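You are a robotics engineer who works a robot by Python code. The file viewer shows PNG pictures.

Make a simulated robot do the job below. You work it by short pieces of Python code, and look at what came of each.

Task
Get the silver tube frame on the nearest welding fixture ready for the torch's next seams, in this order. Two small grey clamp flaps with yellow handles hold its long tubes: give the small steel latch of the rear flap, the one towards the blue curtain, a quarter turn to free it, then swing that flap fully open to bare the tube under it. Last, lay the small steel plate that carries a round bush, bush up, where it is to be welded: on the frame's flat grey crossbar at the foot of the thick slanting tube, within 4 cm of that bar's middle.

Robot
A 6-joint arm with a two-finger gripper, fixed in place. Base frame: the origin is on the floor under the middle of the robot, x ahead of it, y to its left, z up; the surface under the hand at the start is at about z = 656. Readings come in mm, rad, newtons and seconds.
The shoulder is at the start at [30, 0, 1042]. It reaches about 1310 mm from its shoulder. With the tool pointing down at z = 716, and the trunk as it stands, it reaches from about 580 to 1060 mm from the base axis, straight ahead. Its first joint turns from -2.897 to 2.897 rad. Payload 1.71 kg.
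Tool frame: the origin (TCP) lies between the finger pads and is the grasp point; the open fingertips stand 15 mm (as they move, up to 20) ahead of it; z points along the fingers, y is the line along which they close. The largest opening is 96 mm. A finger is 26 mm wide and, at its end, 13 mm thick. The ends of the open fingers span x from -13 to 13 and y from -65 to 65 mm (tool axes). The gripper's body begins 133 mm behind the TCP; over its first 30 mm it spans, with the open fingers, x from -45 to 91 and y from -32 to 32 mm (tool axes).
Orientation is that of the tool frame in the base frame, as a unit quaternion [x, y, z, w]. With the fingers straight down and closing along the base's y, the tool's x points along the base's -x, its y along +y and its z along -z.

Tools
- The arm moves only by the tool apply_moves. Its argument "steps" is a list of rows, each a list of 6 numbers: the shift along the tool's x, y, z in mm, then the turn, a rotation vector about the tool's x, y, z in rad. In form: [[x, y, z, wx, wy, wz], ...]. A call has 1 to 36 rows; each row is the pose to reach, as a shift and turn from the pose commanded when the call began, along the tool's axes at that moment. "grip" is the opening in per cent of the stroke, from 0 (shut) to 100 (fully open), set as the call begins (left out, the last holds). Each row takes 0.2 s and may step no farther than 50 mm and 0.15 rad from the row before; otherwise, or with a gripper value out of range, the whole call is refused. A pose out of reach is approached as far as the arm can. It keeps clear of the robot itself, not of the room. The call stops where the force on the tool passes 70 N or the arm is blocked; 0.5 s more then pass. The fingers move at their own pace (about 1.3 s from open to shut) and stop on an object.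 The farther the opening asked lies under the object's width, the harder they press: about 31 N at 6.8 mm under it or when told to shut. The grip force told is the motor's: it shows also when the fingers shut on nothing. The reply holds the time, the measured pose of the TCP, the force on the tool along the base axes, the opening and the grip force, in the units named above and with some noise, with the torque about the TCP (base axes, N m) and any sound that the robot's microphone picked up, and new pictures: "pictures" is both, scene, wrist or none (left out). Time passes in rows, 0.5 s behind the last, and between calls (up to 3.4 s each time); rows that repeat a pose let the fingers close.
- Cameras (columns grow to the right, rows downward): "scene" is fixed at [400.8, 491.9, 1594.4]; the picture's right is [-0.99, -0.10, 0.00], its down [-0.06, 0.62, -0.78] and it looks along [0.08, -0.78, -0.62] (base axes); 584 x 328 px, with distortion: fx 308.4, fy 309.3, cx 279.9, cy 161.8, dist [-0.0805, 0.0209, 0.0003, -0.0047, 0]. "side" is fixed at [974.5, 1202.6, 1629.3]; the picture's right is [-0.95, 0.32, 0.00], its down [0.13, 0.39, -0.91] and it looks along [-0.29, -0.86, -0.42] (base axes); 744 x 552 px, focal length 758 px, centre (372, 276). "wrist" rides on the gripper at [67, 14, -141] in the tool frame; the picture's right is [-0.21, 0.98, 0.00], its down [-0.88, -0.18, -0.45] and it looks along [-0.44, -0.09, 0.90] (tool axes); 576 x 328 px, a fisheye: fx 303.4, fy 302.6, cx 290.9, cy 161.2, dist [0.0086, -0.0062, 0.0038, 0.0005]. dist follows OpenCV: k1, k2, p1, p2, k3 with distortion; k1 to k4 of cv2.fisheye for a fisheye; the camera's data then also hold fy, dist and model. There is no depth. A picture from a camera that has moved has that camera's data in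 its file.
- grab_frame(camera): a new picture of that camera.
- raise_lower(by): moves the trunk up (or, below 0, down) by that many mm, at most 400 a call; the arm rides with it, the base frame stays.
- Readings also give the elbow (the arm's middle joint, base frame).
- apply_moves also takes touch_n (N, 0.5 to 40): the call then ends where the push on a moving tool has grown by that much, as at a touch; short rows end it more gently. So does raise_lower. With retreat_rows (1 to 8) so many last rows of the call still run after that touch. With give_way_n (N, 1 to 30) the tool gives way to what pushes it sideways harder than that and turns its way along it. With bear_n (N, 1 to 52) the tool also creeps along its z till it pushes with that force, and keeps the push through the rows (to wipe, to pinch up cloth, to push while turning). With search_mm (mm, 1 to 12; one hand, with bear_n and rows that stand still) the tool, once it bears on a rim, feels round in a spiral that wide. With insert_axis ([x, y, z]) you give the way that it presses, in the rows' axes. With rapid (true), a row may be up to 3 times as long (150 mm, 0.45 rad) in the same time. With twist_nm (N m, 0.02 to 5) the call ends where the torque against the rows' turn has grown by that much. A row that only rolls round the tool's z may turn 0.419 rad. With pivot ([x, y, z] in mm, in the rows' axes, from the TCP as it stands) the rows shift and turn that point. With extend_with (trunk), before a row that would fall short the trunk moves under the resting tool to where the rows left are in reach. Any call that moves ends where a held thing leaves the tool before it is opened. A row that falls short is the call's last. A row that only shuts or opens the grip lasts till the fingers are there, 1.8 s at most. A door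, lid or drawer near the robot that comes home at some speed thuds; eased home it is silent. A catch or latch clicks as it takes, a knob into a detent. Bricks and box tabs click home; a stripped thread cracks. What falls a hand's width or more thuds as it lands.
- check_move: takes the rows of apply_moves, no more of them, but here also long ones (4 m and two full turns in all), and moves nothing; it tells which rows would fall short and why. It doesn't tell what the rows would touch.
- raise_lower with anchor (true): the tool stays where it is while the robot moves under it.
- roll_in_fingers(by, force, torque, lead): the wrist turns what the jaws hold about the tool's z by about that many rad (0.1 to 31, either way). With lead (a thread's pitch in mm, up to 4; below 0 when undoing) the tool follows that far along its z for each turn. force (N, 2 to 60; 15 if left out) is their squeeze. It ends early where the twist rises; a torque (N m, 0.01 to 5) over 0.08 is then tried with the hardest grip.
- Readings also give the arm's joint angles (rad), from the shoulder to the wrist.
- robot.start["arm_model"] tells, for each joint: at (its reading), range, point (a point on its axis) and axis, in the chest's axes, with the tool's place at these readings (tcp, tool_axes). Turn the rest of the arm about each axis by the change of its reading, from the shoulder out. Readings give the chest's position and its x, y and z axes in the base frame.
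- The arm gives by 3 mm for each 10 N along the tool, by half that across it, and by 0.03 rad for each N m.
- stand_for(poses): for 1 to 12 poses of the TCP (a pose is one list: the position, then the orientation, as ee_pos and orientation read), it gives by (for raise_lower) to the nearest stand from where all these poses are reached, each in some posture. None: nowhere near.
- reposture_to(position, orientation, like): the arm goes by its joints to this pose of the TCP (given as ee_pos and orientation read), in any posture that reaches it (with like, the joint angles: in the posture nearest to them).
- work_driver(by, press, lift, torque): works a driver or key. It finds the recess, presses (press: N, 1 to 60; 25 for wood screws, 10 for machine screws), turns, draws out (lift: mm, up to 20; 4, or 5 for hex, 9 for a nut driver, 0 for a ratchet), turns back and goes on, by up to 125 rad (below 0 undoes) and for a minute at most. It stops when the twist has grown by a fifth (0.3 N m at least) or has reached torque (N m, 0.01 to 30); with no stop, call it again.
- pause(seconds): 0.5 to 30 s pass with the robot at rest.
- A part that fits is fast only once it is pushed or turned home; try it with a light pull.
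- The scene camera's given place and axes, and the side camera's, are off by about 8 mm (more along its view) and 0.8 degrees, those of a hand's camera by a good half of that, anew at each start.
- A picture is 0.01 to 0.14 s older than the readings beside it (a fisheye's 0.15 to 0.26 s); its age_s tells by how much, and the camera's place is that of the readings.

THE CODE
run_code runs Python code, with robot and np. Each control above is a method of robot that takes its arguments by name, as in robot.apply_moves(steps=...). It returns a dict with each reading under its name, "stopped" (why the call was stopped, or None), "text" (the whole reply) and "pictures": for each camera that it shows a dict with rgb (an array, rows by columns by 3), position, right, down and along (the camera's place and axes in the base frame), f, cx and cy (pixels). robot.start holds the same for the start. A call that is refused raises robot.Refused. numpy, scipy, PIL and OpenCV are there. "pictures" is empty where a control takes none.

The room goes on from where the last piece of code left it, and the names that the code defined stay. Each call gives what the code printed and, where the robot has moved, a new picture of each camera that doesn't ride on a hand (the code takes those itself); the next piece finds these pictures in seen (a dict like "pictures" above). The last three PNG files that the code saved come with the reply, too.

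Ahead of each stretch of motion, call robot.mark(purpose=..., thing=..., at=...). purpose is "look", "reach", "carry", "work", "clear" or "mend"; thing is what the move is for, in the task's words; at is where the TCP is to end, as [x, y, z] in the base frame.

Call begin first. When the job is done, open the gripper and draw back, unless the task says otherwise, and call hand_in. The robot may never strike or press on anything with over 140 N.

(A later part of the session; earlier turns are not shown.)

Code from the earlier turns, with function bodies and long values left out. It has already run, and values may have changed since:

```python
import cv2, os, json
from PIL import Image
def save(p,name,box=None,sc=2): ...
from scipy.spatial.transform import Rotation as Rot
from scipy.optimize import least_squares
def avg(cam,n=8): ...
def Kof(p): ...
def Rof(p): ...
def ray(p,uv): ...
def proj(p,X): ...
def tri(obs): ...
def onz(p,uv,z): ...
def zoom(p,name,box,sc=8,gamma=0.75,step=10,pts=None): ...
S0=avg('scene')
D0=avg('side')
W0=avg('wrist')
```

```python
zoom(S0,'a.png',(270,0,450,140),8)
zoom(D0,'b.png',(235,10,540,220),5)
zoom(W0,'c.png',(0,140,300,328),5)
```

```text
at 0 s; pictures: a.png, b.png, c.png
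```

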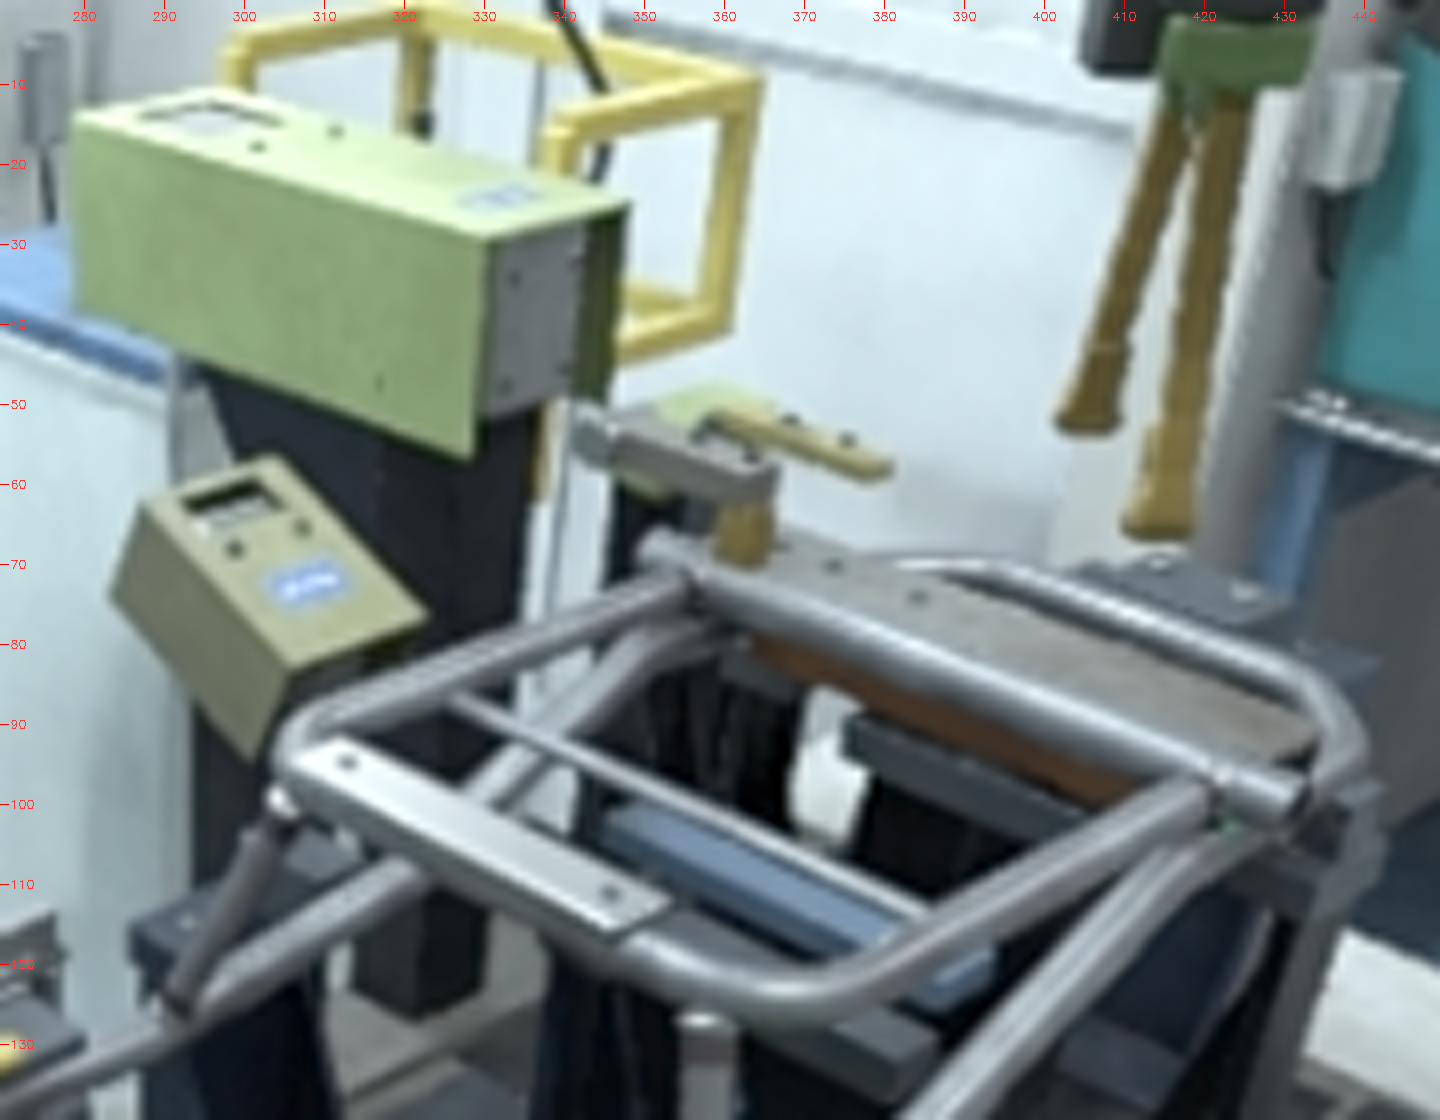

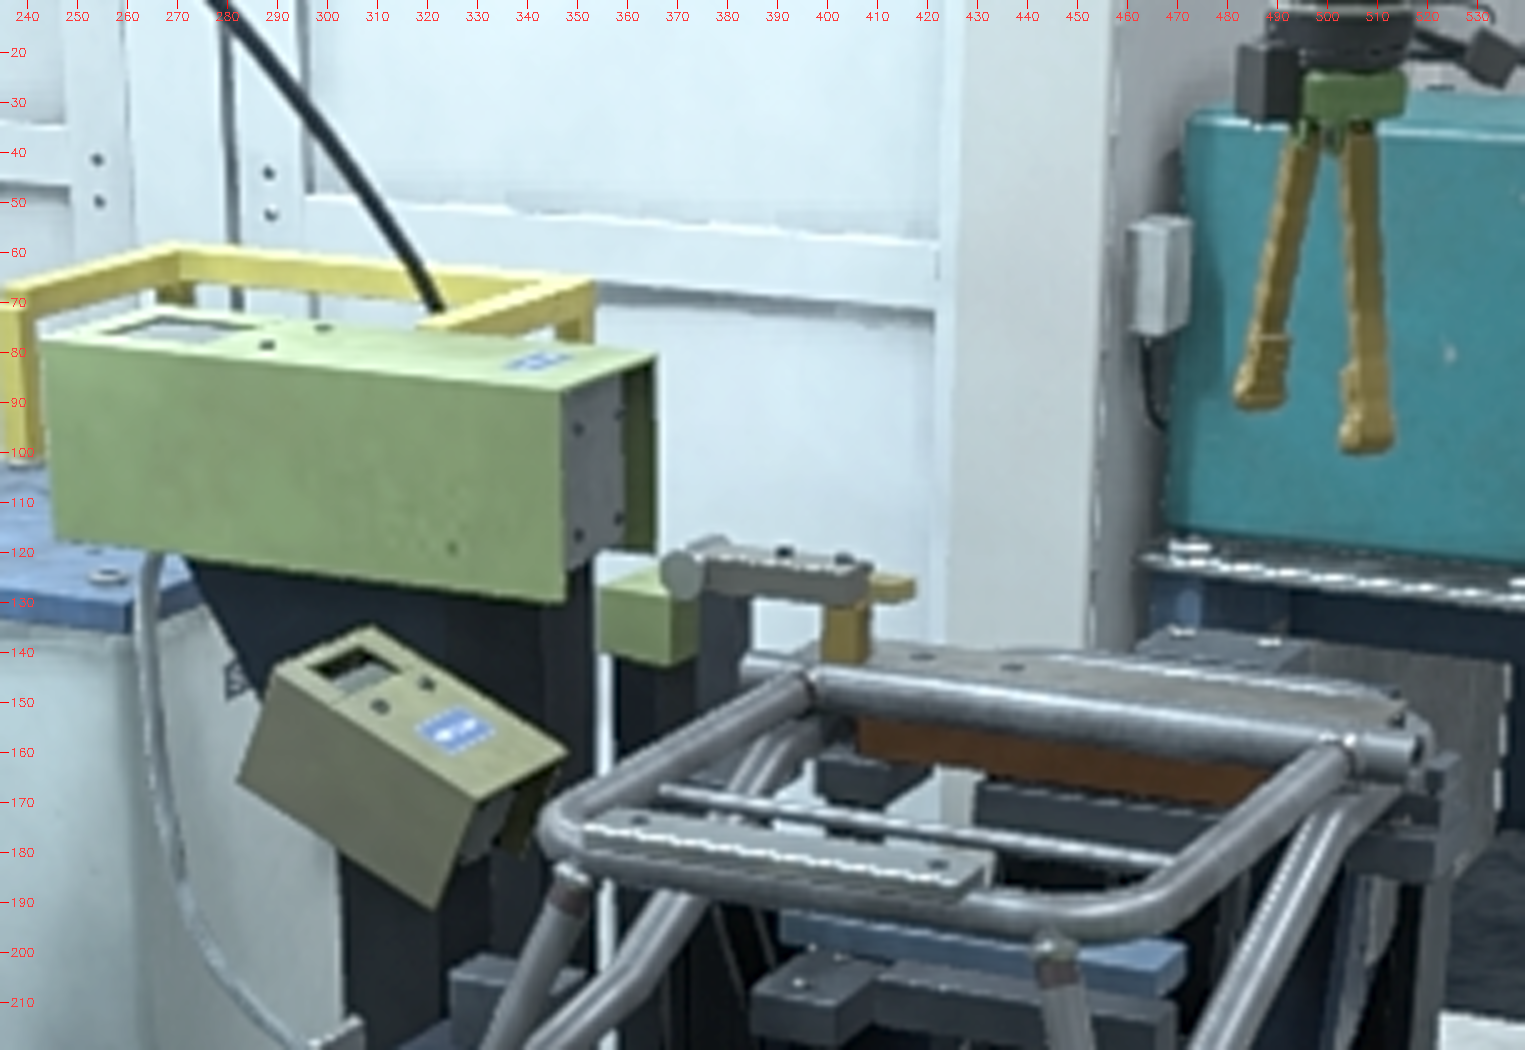

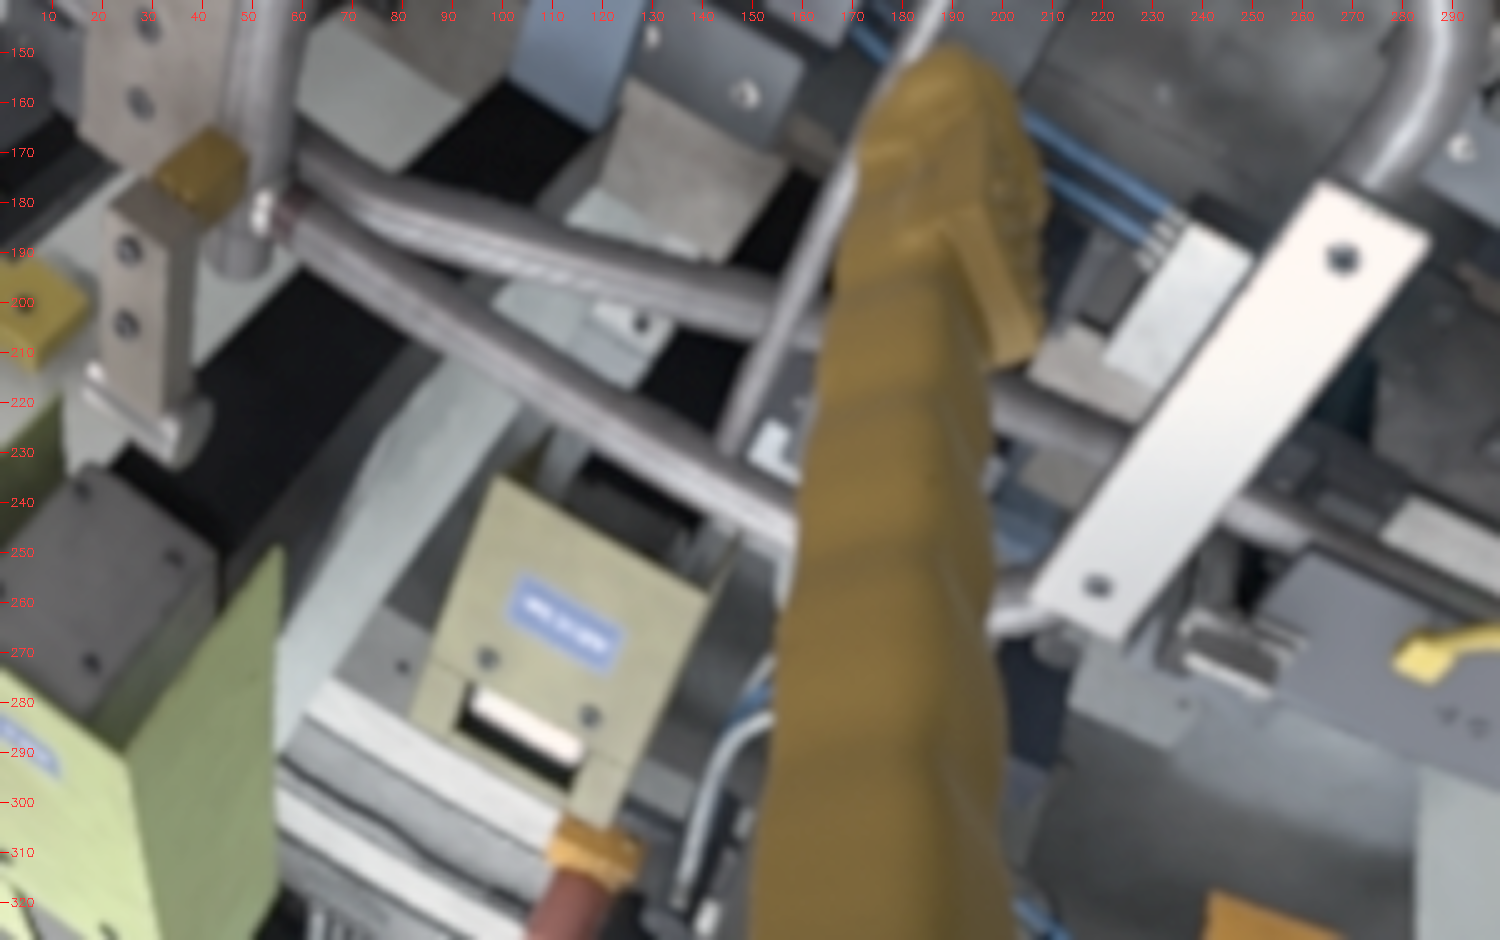

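```python
def Z(o,sc): return lambda x,y:(o[0]+x/sc-.5,o[1]+y/sc-.5)
s1,d1,w1=Z((270,0),8),Z((235,10),5),Z((0,140),5)
s2,d2,w2=Z((160,150),7),Z((210,270),6),Z((390,130),6)
s3,d3,w3=Z((200,100),12),Z((220,195),10),Z((220,235),10)
s4,d4,w4=Z((285,145),12),Z((390,225),10),Z((320,70),8)
OBS=dict(
 h1=dict(S=s1(348,762),D=d1(639,821),W0=w1(1098,585)),h2=dict(S=s1(610,892),D=d1(937,864),W0=w1(1343,258)),
 ob1=dict(S=s1(235,549),D=d1(380,706),W0=w1(590,716)),ob2=dict(S=s1(303,527),D=d1(427,683),W0=w1(488,658)),
 oc1=dict(S=s1(428,613),D=d1(569,751),W0=w1(497,474)),oc2=dict(S=s1(288,670),D=d1(476,800),W0=w1(709,599)),
 oc3=dict(S=s1(250,762),D=d1(433,910)),oc4=dict(S=s1(108,598),D=d1(237,780)),oc5=dict(S=s1(146,498),D=d1(278,664)),
 gb1=dict(S=s1(514,277),D=d1(578,429),W0=w1(92,662)),gb2=dict(S=s1(506,386),D=d1(578,536),W0=w1(175,556)),gb3=dict(S=s1(565,369),D=d1(619,519),W0=w1(83,489)),
 gc=dict(S=s1(472,461),D=d1(565,603),W0=w1(280,541)),gc2=dict(S=s1(484,238),D=d1(562,389),W0=w1(126,760)),gc3=dict(S=s1(76,118),D=d1(42,340)),
 gt1=dict(S=s1(258,146),D=d1(267,345)),gt2=dict(S=s1(336,131),D=d1(323,328)),
 fF=dict(S=s1(1086,428),D=d1(1259,403)),fN=dict(S=s1(1157,533),D=d1(1366,448)),
 t1=dict(S=s2(591,760),D=d2(787,889)),t2=dict(S=s2(473,838),D=d2(693,993)),t3=dict(S=s2(349,921),D=d2(592,1104)),t4=dict(S=s2(660,841),D=d2(932,934)),
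 t5=dict(S=s2(541,924),D=d2(842,1039)),t6=dict(S=s2(414,1013),D=d2(746,1154)),t7=dict(S=s2(1020,909),D=d2(1405,871),W0=w4(930,427)),t8=dict(S=s2(279,587),D=d2(329,753)),
 bolt=dict(S=s2(237,1078),D=d2(596,1231)),
 bar1=dict(S=s2(563,634),D=d2(960,410),W0=w2(586,567)),bar2=dict(S=s2(648,590),D=d2(1014,366)),fl1=dict(S=s2(540,706),D=d2(957,511)),
 p1=dict(S=s2(586,1066),D=d2(1001,1131)),p2=dict(S=s2(694,1229),D=d2(1230,1221)),p3=dict(S=s2(804,1155),D=d2(1316,1124)),p4=dict(S=s2(695,1000),D=d2(1089,1038)),
 footA=dict(S=(234.7,142.2),D=(269,255.7),W0=(326,289.7)),footB=dict(S=(261.8,130),D=(297.5,237.7),W0=(284,272.3)),
 wingN=dict(S=(268,116.3),D=(297.3,218),W0=(252.5,278)),wingF=dict(S=(275.8,113),D=(305.5,213.3),W0=(237,271.5)),
 post=dict(S=s3(233,468),D=d3(175,635),W0=w3(963,688)),
 fb1=dict(S=s3(537,408),D=d3(524,529),W0=w3(757,504)),fb2=dict(S=s3(586,388),D=d3(566,503),W0=w3(696,480)),fb3=dict(S=s3(390,474),D=d3(386,612),W0=w3(943,577)),
 fcFI=dict(S=s3(968,350),W0=w3(422,152)),fcNI=dict(S=s3(428,585),D=d3(555,700)),fcNO=dict(S=s3(268,447),D=d3(222,620),W0=w3(900,678)),
 FfootA=dict(S=s4(323,548),D=d4(317,545),W0=w4(812,868)),FfootB=dict(S=s4(655,340),D=d4(535,338)),
 FcFI=dict(S=s4(762,226),D=d4(548,257),W0=w4(118,494)),Fpost=dict(S=s4(450,785),D=d4(580,700)),
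)
def pose_of(r): return np.array(r['ee_pos'],float),Rot.from_quat(r['orientation']).as_matrix()
CAM=dict(S=S0,D=D0,W0=W0); TP=dict(W0=pose_of(robot.start))
P0,R0=TP['W0']
KNOWN=dict(fF=(P0+R0@[0,-56,13],2.5),fN=(P0+R0@[0,56,13],2.5))
def adj(p,x):
    q=dict(p); R=Rof(p); U,_,Vt=np.linalg.svd(R); R=U@Vt
    q['position']=p['position']+R.T@x[:3]; R=Rot.from_rotvec(x[3:]).as_matrix()@R
    q['right'],q['down'],q['along']=R; return q
def bundle():
    global C,X,xc
    names=list(OBS); ws=[k for k in CAM if k[0]=='W']
    X0=np.array([tri([(CAM[c],uv) for c,uv in OBS[n].items()])[0] if len(OBS[n])>1 else KNOWN[n][0] for n in names])
    nc=18+6*len(ws)
    def cams(x):
        C={'S':adj(CAM['S'],x[:6]),'D':adj(CAM['D'],x[6:12])}
        for i,k in enumerate(ws): C[k]=adj(CAM[k],x[12:18]+x[18+6*i:24+6*i])
        return C
    sig=np.r_[[5,5,8,.009,.009,.009]*2,[3,3,4,.005,.005,.005],[.4,.4,.4,.0015,.0015,.0015]*len(ws)]
    idx={c:[i for i,n in enumerate(names) if c in OBS[n]] for c in CAM}
    uv={c:np.array([OBS[names[i]][c] for i in idx[c]]) for c in CAM}
    def f(x):
        C=cams(x);P=x[nc:].reshape(-1,3);r=[x[:nc]/sig]
        for c in CAM:
            if idx[c]: r.append(((proj(C[c],P[idx[c]])-uv[c])/.4).ravel())
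        for n,(k,sg) in KNOWN.items(): r.append((P[names.index(n)]-k)/sg)
        tz=np.array([P[i,2] for i,n in enumerate(names) if n[0]=='t']); r.append((tz-tz.mean())/.7)
        return np.concatenate(r)
    r=least_squares(f,np.r_[np.zeros(nc),X0.ravel()],loss='soft_l1',x_scale=np.r_[sig,np.ones(X0.size)*3])
    xc=r.x[:nc];C=cams(r.x);X=dict(zip(names,r.x[nc:].reshape(-1,3)))
    print(np.round(xc.reshape(-1,6),4))
    return {n:max(np.abs(proj(C[c],X[n])[0]-u).max() for c,u in OBS[n].items()) for n in names}
np.set_printoptions(suppress=True,precision=3,linewidth=160)
e=bundle()
for n in X: print(n,np.round(X[n],1),round(e[n],1))
```

```text
[[-1.691 -0.399  6.986  0.006 -0.005 -0.004]
 [ 0.151 -0.202 -1.396  0.004 -0.004  0.006]
 [ 1.185 -1.762 -2.555  0.004 -0.003  0.005]
 [ 0.02  -0.027 -0.022  0.    -0.     0.   ]]
h1 [ 377.1 -626.7 1038.5] 0.2
h2 [ 257.3 -506.3 1040.2] 0.2
ob1 [ 444.4 -911.2 1031.1] 0.1
ob2 [ 405.4 -949.1 1031.8] 0.1
oc1 [ 328.8 -911.3  994.9] 0.4
oc2 [ 408.7 -836.2  992.7] 0.4
oc3 [ 429.1 -858.1  921. ] 0.0
oc4 [ 522.7 -952.4  981.2] 0.2
oc5 [ 499.  -934.1 1054. ] 0.5
gb1 [  287.6 -1023.2  1161.8] 0.1
gb2 [  287.2 -1024.2  1095.8] 0.2
gb3 [  248.9 -1061.8  1096.3] 0.2
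gc [ 306.2 -990.7 1063.1] 0.3
gc2 [ 308.6 -987.8 1193.1] 0.3
gc3 [  570.9 -1266.9  1187.4] 0.1
gt1 [  445.6 -1171.8  1194.6] 0.1
gt2 [  396.6 -1224.8  1193.6] 0.0
fF [  98.1 -496.4 1264.7] 0.1
fN [  98.5 -384.8 1265. ] 0.1
t1 [ 588.7 -129.9  646.3] 0.1
t2 [638.2 -80.3 646.2] 0.2
t3 [687.5 -30.8 646.2] 0.2
t4 [546.6 -87.4 646.2] 0.2
t5 [595.8 -38.4 646.3] 0.1
t6 [645.1  11.5 646.3] 0.1
t7 [369.3 -67.5 646.7] 0.3
t8 [ 739.7 -226.6  646.8] 10.7
bolt [709.2  60.6 668.4] 0.1
bar1 [560.3 -18.8 902. ] 0.3
bar2 [531.6 -46.7 898.3] 0.4
fl1 [567.2  -2.4 874.8] 0.3
p1 [560.8  30.1 648.9] 0.1
p2 [502.9  95.7 646.7] 0.2
p3 [458.8  61.9 650.5] 0.1
p4 [516.5  -4.5 652.1] 0.0
footA [ 666.6 -462.1  908.3] 0.2
footB [ 574.4 -553.9  909. ] 0.1
wingN [ 556.4 -626.5  933.4] 0.5
wingF [ 527.1 -656.1  933.8] 0.5
post [ 738.3 -498.9  896.1] 0.3
fb1 [ 643.9 -539.6  896.5] 0.3
fb2 [ 630.2 -553.1  896.7] 0.1
fb3 [ 686.3 -497.2  896.5] 0.5
fcFI [ 502.9 -592.6  894.2] 0.1
fcNI [ 659.  -434.1  896.9] 0.6
fcNO [ 727.8 -514.4  893.8] 1.4
FfootA [ 369.8 -221.7  911.1] 0.1
FfootB [ 277.3 -312.3  912.3] 0.1
FcFI [ 240.1 -386.7  898.1] 0.4
Fpost [ 336.  -151.2  900.1] 0.1
at 0 s; pictures: none, as the robot has not moved
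```

```python
del OBS['t8']; e=bundle()
U=np.array([1,1,0])/2**.5; V=np.array([1,-1,0])/2**.5; ZZ=np.array([0,0,1.])
def F(p): return np.array([p@U,p@V,p[2]])
def B(u,v,z): return u*U+v*V+z*ZZ
for n in X: print(n,np.round(F(X[n]),1),round(e[n],1))
# handle bar: line along U
def fitline(obs,x0):
    def f(x):
        r=[]
        for c,uv in obs:
            d=ray(C[c],uv); n=np.cross(d,U); n/=np.linalg.norm(n); r.append(n@(B(0,*x)-C[c]['position']))
        return r
    r=least_squares(f,x0); return r.x,r.fun
print('rear',fitline([('S',s3(620,478)),('S',s3(800,395)),('D',d3(800,478)),('D',d3(950,387)),('W0',w3(920,365)),('W0',w3(1130,452))],[760,940]))
print('front',fitline([('S',s4(620,545)),('S',s4(800,425)),('D',d4(700,383)),('D',d4(780,310)),('W0',w4(800,495)),('W0',w4(980,643))],[400,940]))
def Rtool(ang,lean=0):
    # tool x at azimuth ang (deg); lean: turn about +U (deg)
    a=np.radians(ang); x=np.array([np.cos(a),np.sin(a),0]); z=-ZZ; R=np.c_[x,np.cross(z,x),z]
    return Rot.from_rotvec(U*np.radians(lean)).as_matrix()@R
cmd=[P0.copy(),R0.copy()]
def rows_of(poses):
    P,R=cmd
    return [[*map(float,R.T@(p-P)),*map(float,Rot.from_matrix(R.T@r).as_rotvec())] for p,r in poses]
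print(robot.check_move(steps=rows_of([(B(-70,836,1080),Rtool(45)),(B(-70,836,930),Rtool(45)),(B(-90,816,930),Rtool(135))]))['text'])
print(robot.check_move(steps=rows_of([(B(-70,836,1080),Rtool(45)),(B(-70,836,930),Rtool(45)),(B(-90,856,930),Rtool(0)),(B(-90,856,930),Rtool(-45))]))['text'])
print(F(Rtool(45,-45)[:,2]))
print(robot.check_move(steps=rows_of([(B(-70,836,1080),Rtool(45)),(B(80,755,940),Rtool(45,-45)),(B(80,880,1023),Rtool(45,-10)),(B(80,971,987),Rtool(45,5)),(B(80,1005,940),Rtool(45,5))]))['text'])
```

```text
[[-1.143  0.244  7.233  0.004 -0.004 -0.007]
 [ 0.092  0.23  -1.164  0.003 -0.004  0.002]
 [ 1.218 -1.964 -2.579  0.007 -0.002  0.005]
 [ 0.02  -0.029 -0.022  0.    -0.     0.   ]]
h1 [-176.4  710.8 1039.9] 0.2
h2 [-175.9  541.  1041. ] 0.2
ob1 [-330.1  959.2 1033.3] 0.1
ob2 [-384.4  958.5 1034. ] 0.1
oc1 [-411.8  877.7  996.9] 0.4
oc2 [-302.2  881.2  994.7] 0.4
oc3 [-303.   911.3  923.2] 0.0
oc4 [-303.7 1043.8  983.9] 0.2
oc5 [-307.5 1013.9 1056.5] 0.5
gb1 [-520.1  927.  1163.7] 0.1
gb2 [-521.   927.6 1097.8] 0.2
gb3 [-574.6  927.1 1098.2] 0.2
gc [-483.9  917.5 1065.1] 0.3
gc2 [-480.3  916.7 1195.1] 0.3
gc3 [-492.  1299.1 1190.8] 0.1
gt1 [-513.3 1143.3 1197.5] 0.1
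gt2 [-585.3 1146.1 1196.4] 0.0
fF [-281.6  420.5 1264.9] 0.1
fN [-202.4  341.9 1265. ] 0.1
t1 [324.2 511.2 646.7] 0.1
t2 [394.3 511.2 646.7] 0.1
t3 [464.2 511.2 646.7] 0.1
t4 [324.8 451.3 646.6] 0.2
t5 [394.2 451.5 646.7] 0.1
t6 [464.3 451.1 646.7] 0.0
t7 [213.9 311.4 647.1] 0.3
bolt [544.6 461.4 669.5] 0.1
bar1 [383.2 411.3 902.8] 0.3
bar2 [343.  410.9 898.9] 0.4
fl1 [399.5 404.8 875.5] 0.3
p1 [418.2 378.1 649.5] 0.1
p2 [423.7 290.8 647. ] 0.2
p3 [368.5 283.4 650.7] 0.1
p4 [362.4 371.1 652.6] 0.0
footA [144.6 799.7 910.3] 0.2
footB [ 14.5 799.3 910.9] 0.0
wingN [-49.6 837.8 935.4] 0.5
wingF [-91.2 838.  935.7] 0.5
post [169.3 876.5 898.4] 0.3
fb1 [ 73.7 838.4 898.6] 0.3
fb2 [ 54.6 838.2 898.7] 0.2
fb3 [133.8 838.4 898.6] 0.5
fcFI [-63.3 776.2 896. ] 0.2
fcNI [159.  774.6 898.8] 0.6
fcNO [150.9 880.  896.2] 1.4
FfootA [105.  419.9 911.7] 0.1
FfootB [-24.6 418.5 912.7] 0.1
FcFI [-103.4  444.8  898.6] 0.4
Fpost [130.8 346.3 900.4] 0.1
rear (array([722.063, 952.999]), array([ 0.545, -0.14 , -0.806,  0.466, -0.338,  0.272]))
front (array([345.358, 949.832]), array([-0.239, -0.193, -0.566,  0.949, -0.137,  0.194]))
every row is in reach
would fall short: row 3, 4 (row 3: joint 6 at its end (1 is at the shoulder); short by 6.0 mm and 1.047 rad; another posture of the arm reaches the last pose; with extend_with the robot looks for a place from which the rows are in reach)
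[ 0.     0.707 -0.707]
every row is in reach
at 0 s; pictures: scene, side
```

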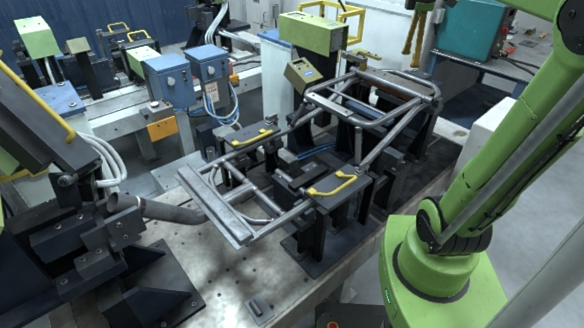

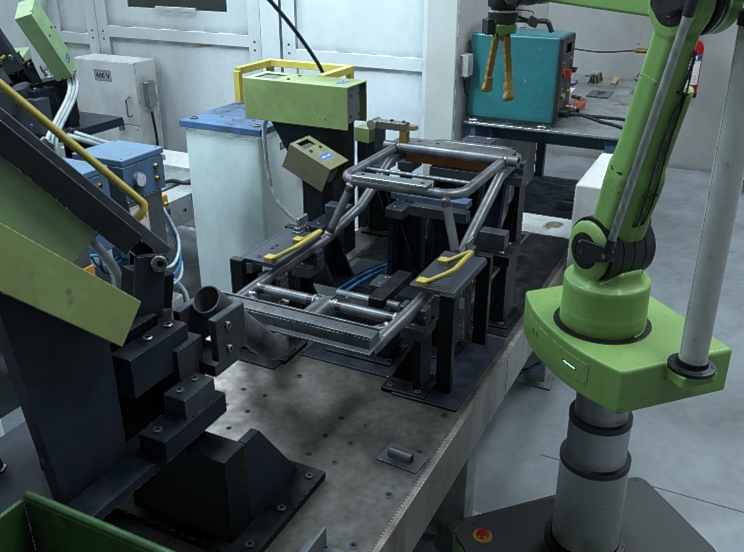

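```python
from scipy.spatial.transform import Slerp
from math import comb
def ease(t): return t*t*(3-2*t)
def curve(ctrl,R1,vmax=40,wmax=.12,rot=(0,1),start=None,nmin=2):
    P,R=start or cmd; pts=np.array([P,*ctrl]); k=len(pts)-1; rv=Rot.from_matrix(R.T@R1).as_rotvec()
    def at(t):
        s=ease(t); p=sum(comb(k,i)*s**i*(1-s)**(k-i)*pts[i] for i in range(k+1))
        q=np.clip((t-rot[0])/(rot[1]-rot[0]),0,1)
        return p,R@Rot.from_rotvec(rv*ease(q)).as_matrix()
    for n in range(nmin,120):
        ps=[at(i/n) for i in range(n+1)]
        if all(np.linalg.norm(a[0]-b[0])<=vmax and Rot.from_matrix(a[1].T@b[1]).magnitude()<=wmax for a,b in zip(ps,ps[1:])): return ps[1:]
def go(poses,**kw):
    global last
    r=robot.apply_moves(steps=rows_of(poses),**kw); last=r
    P,R=pose_of(r)
    if r['stopped']: cmd[:]=[P,R]
    else: cmd[:]=[poses[-1][0].copy(),poses[-1][1].copy()]
    print(r['text']); print('stopped',r['stopped'],'| uvz',F(P),'aim',F(poses[-1][0]),'rot err',F(Rot.from_matrix(R@poses[-1][1].T).as_rotvec()),'F uvz',F(np.array(r['wrist_force'])),'M',F(np.array(r['moment'])))
    return r
path=curve([B(-70,838,1180),B(-70,838,990)],Rtool(45),rot=(0,.95),wmax=.135); print(len(path))
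print(robot.check_move(steps=rows_of(path))['text'])
robot.mark(purpose='reach',thing='small steel latch of the rear flap',at=B(-70,838,934).tolist())
go(path,grip=45)
W1=avg('wrist'); S1=avg('scene'); D1=avg('side'); TP['W1']=pose_of(last)
zoom(W1,'a.png',(0,0,576,328),3,step=20)
zoom(D1,'b.png',(220,150,370,295),8)
zoom(S1,'c.png',(200,70,320,170),10)
```

```text
28
every row is in reach
time: 6.5
ee_pos: [543.0, -641.3, 990.9]
orientation: [0.924, 0.383, -0.001, 0.003]
wrist_force: [-0.9, 0.3, 0.2]
moment: [0.03, 0.01, -0.01]
opening: 43.1
finger_force: 0.1
joint angles: [0.915, 0.623, 0.0, 2.007, 0.01, 1.559, 1.44]
elbow: [206.2, -229.7, 1448.5]
joints allow a turn about the tool's z of: [1.396, -4.363]
trunk travel left (down, up): [-209.0, 181.0]
chest position: [15.6, -0.2, 1041.3]
chest axes: [[0.9999, 0.0, -0.0156], [0.0, 1.0, 0.0], [0.0156, 0.0, 0.9999]]
stopped None | uvz [-69.509 837.427 990.9  ] aim [-70. 838. 990.] rot err [-0.005 -0.004  0.   ] F uvz [-0.424 -0.849  0.2  ] M [ 0.028  0.014 -0.01 ]
at 7 s; pictures: scene, side, a.png, b.png, c.png
```

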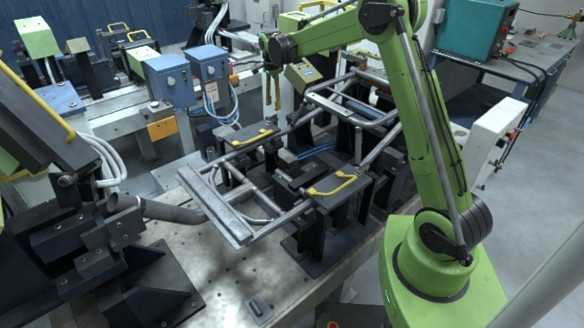

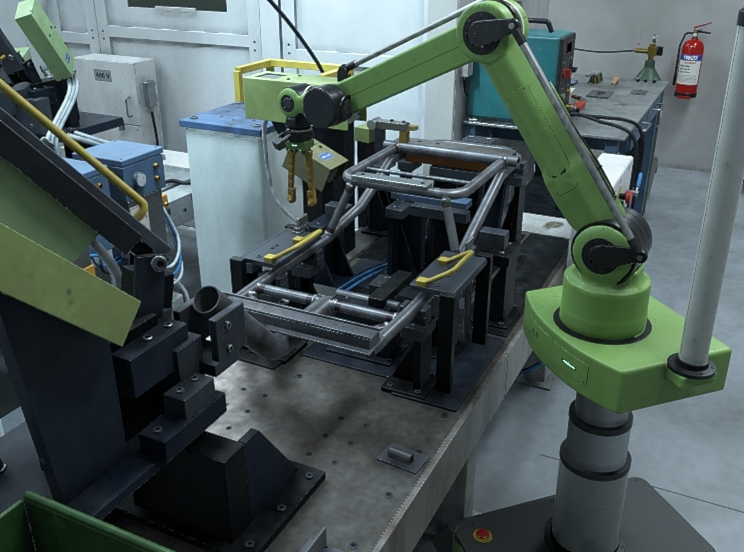

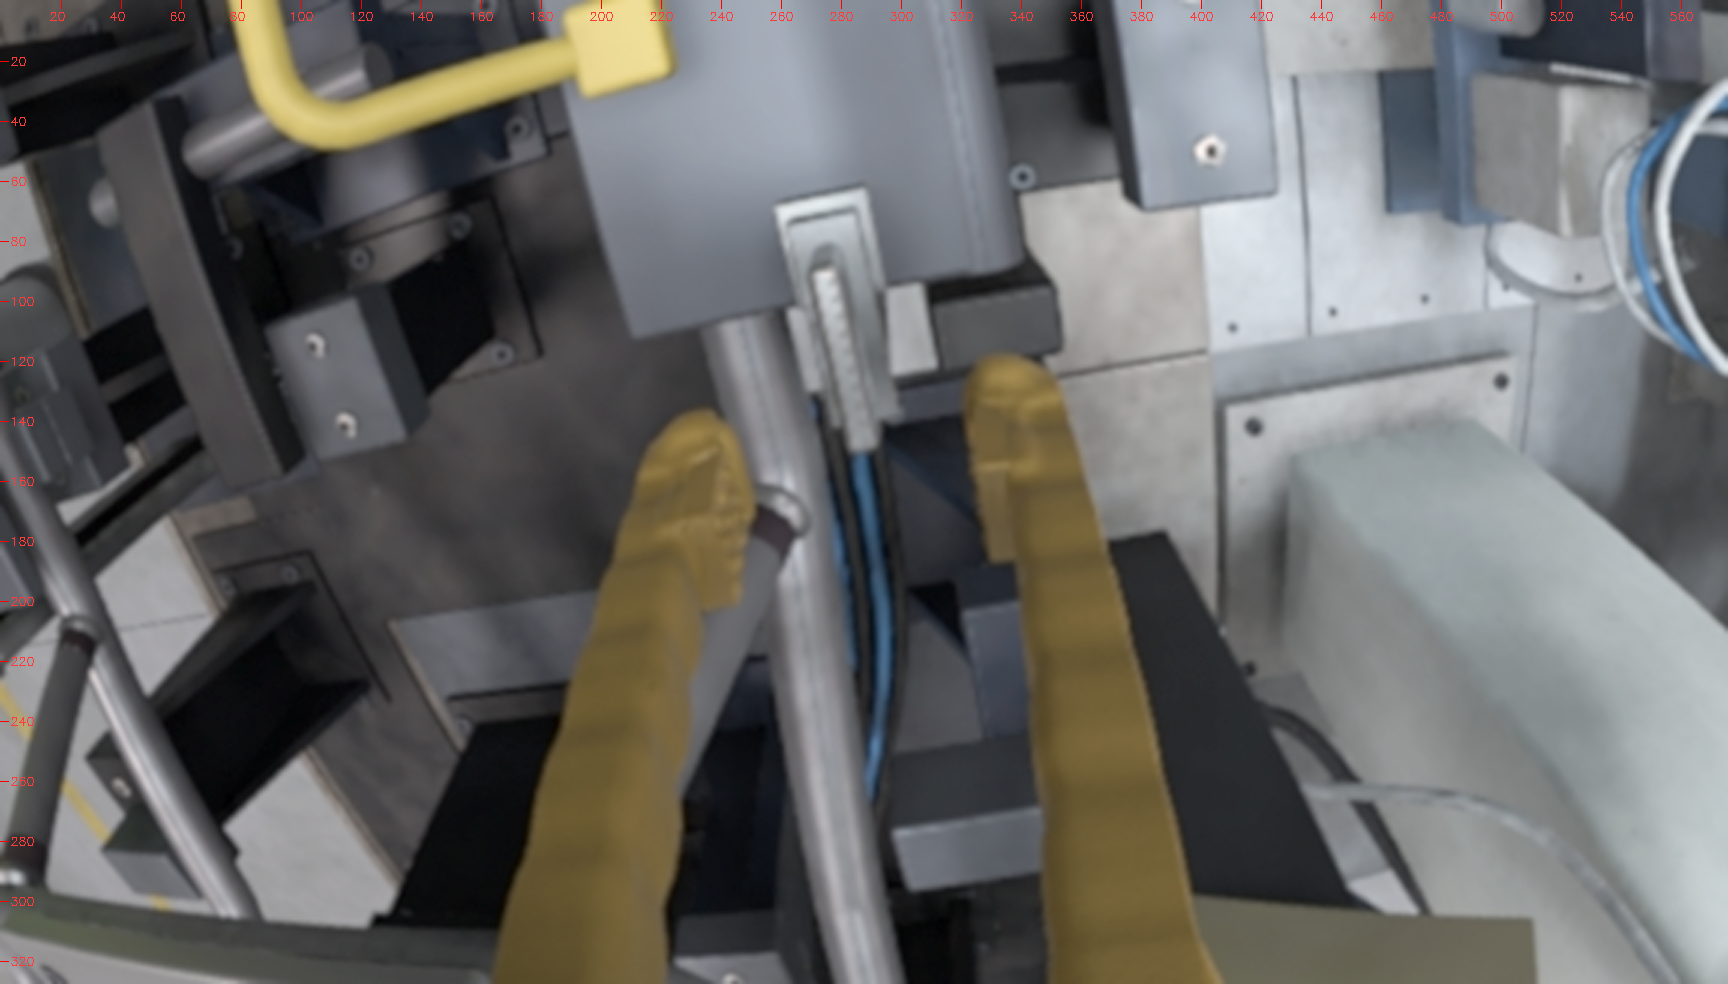

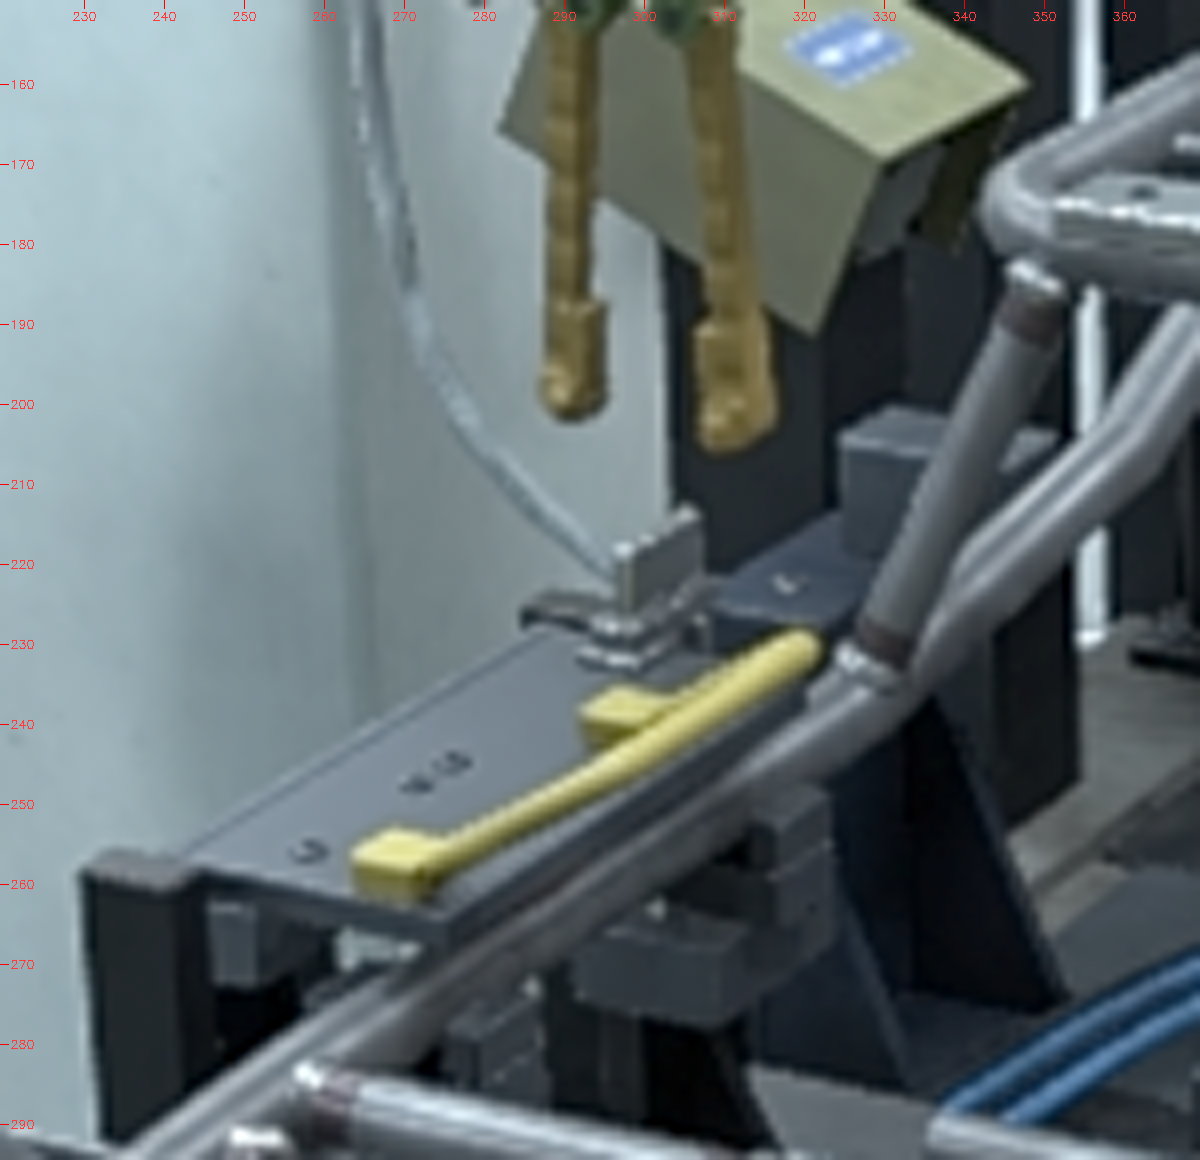

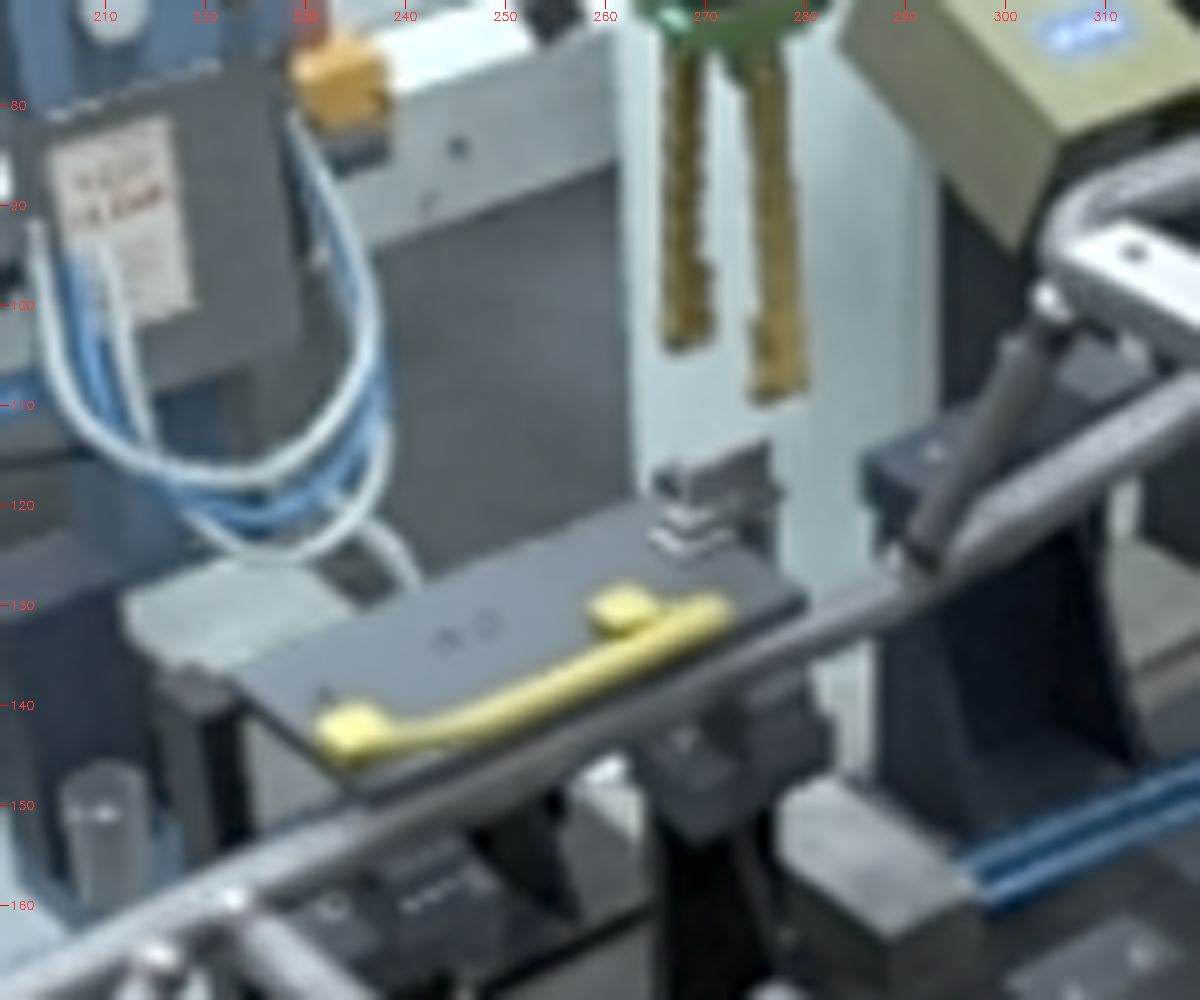

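```python
zoom(W1,'a.png',(240,50,360,165),11,gamma=1)
zoom(W0,'b.png',(325,80,385,130),20,gamma=1,step=5)
zoom(W0,'c.png',(220,245,280,295),20,gamma=.8,step=5)
```

```text
at 7 s; pictures: a.png, b.png, c.png
```

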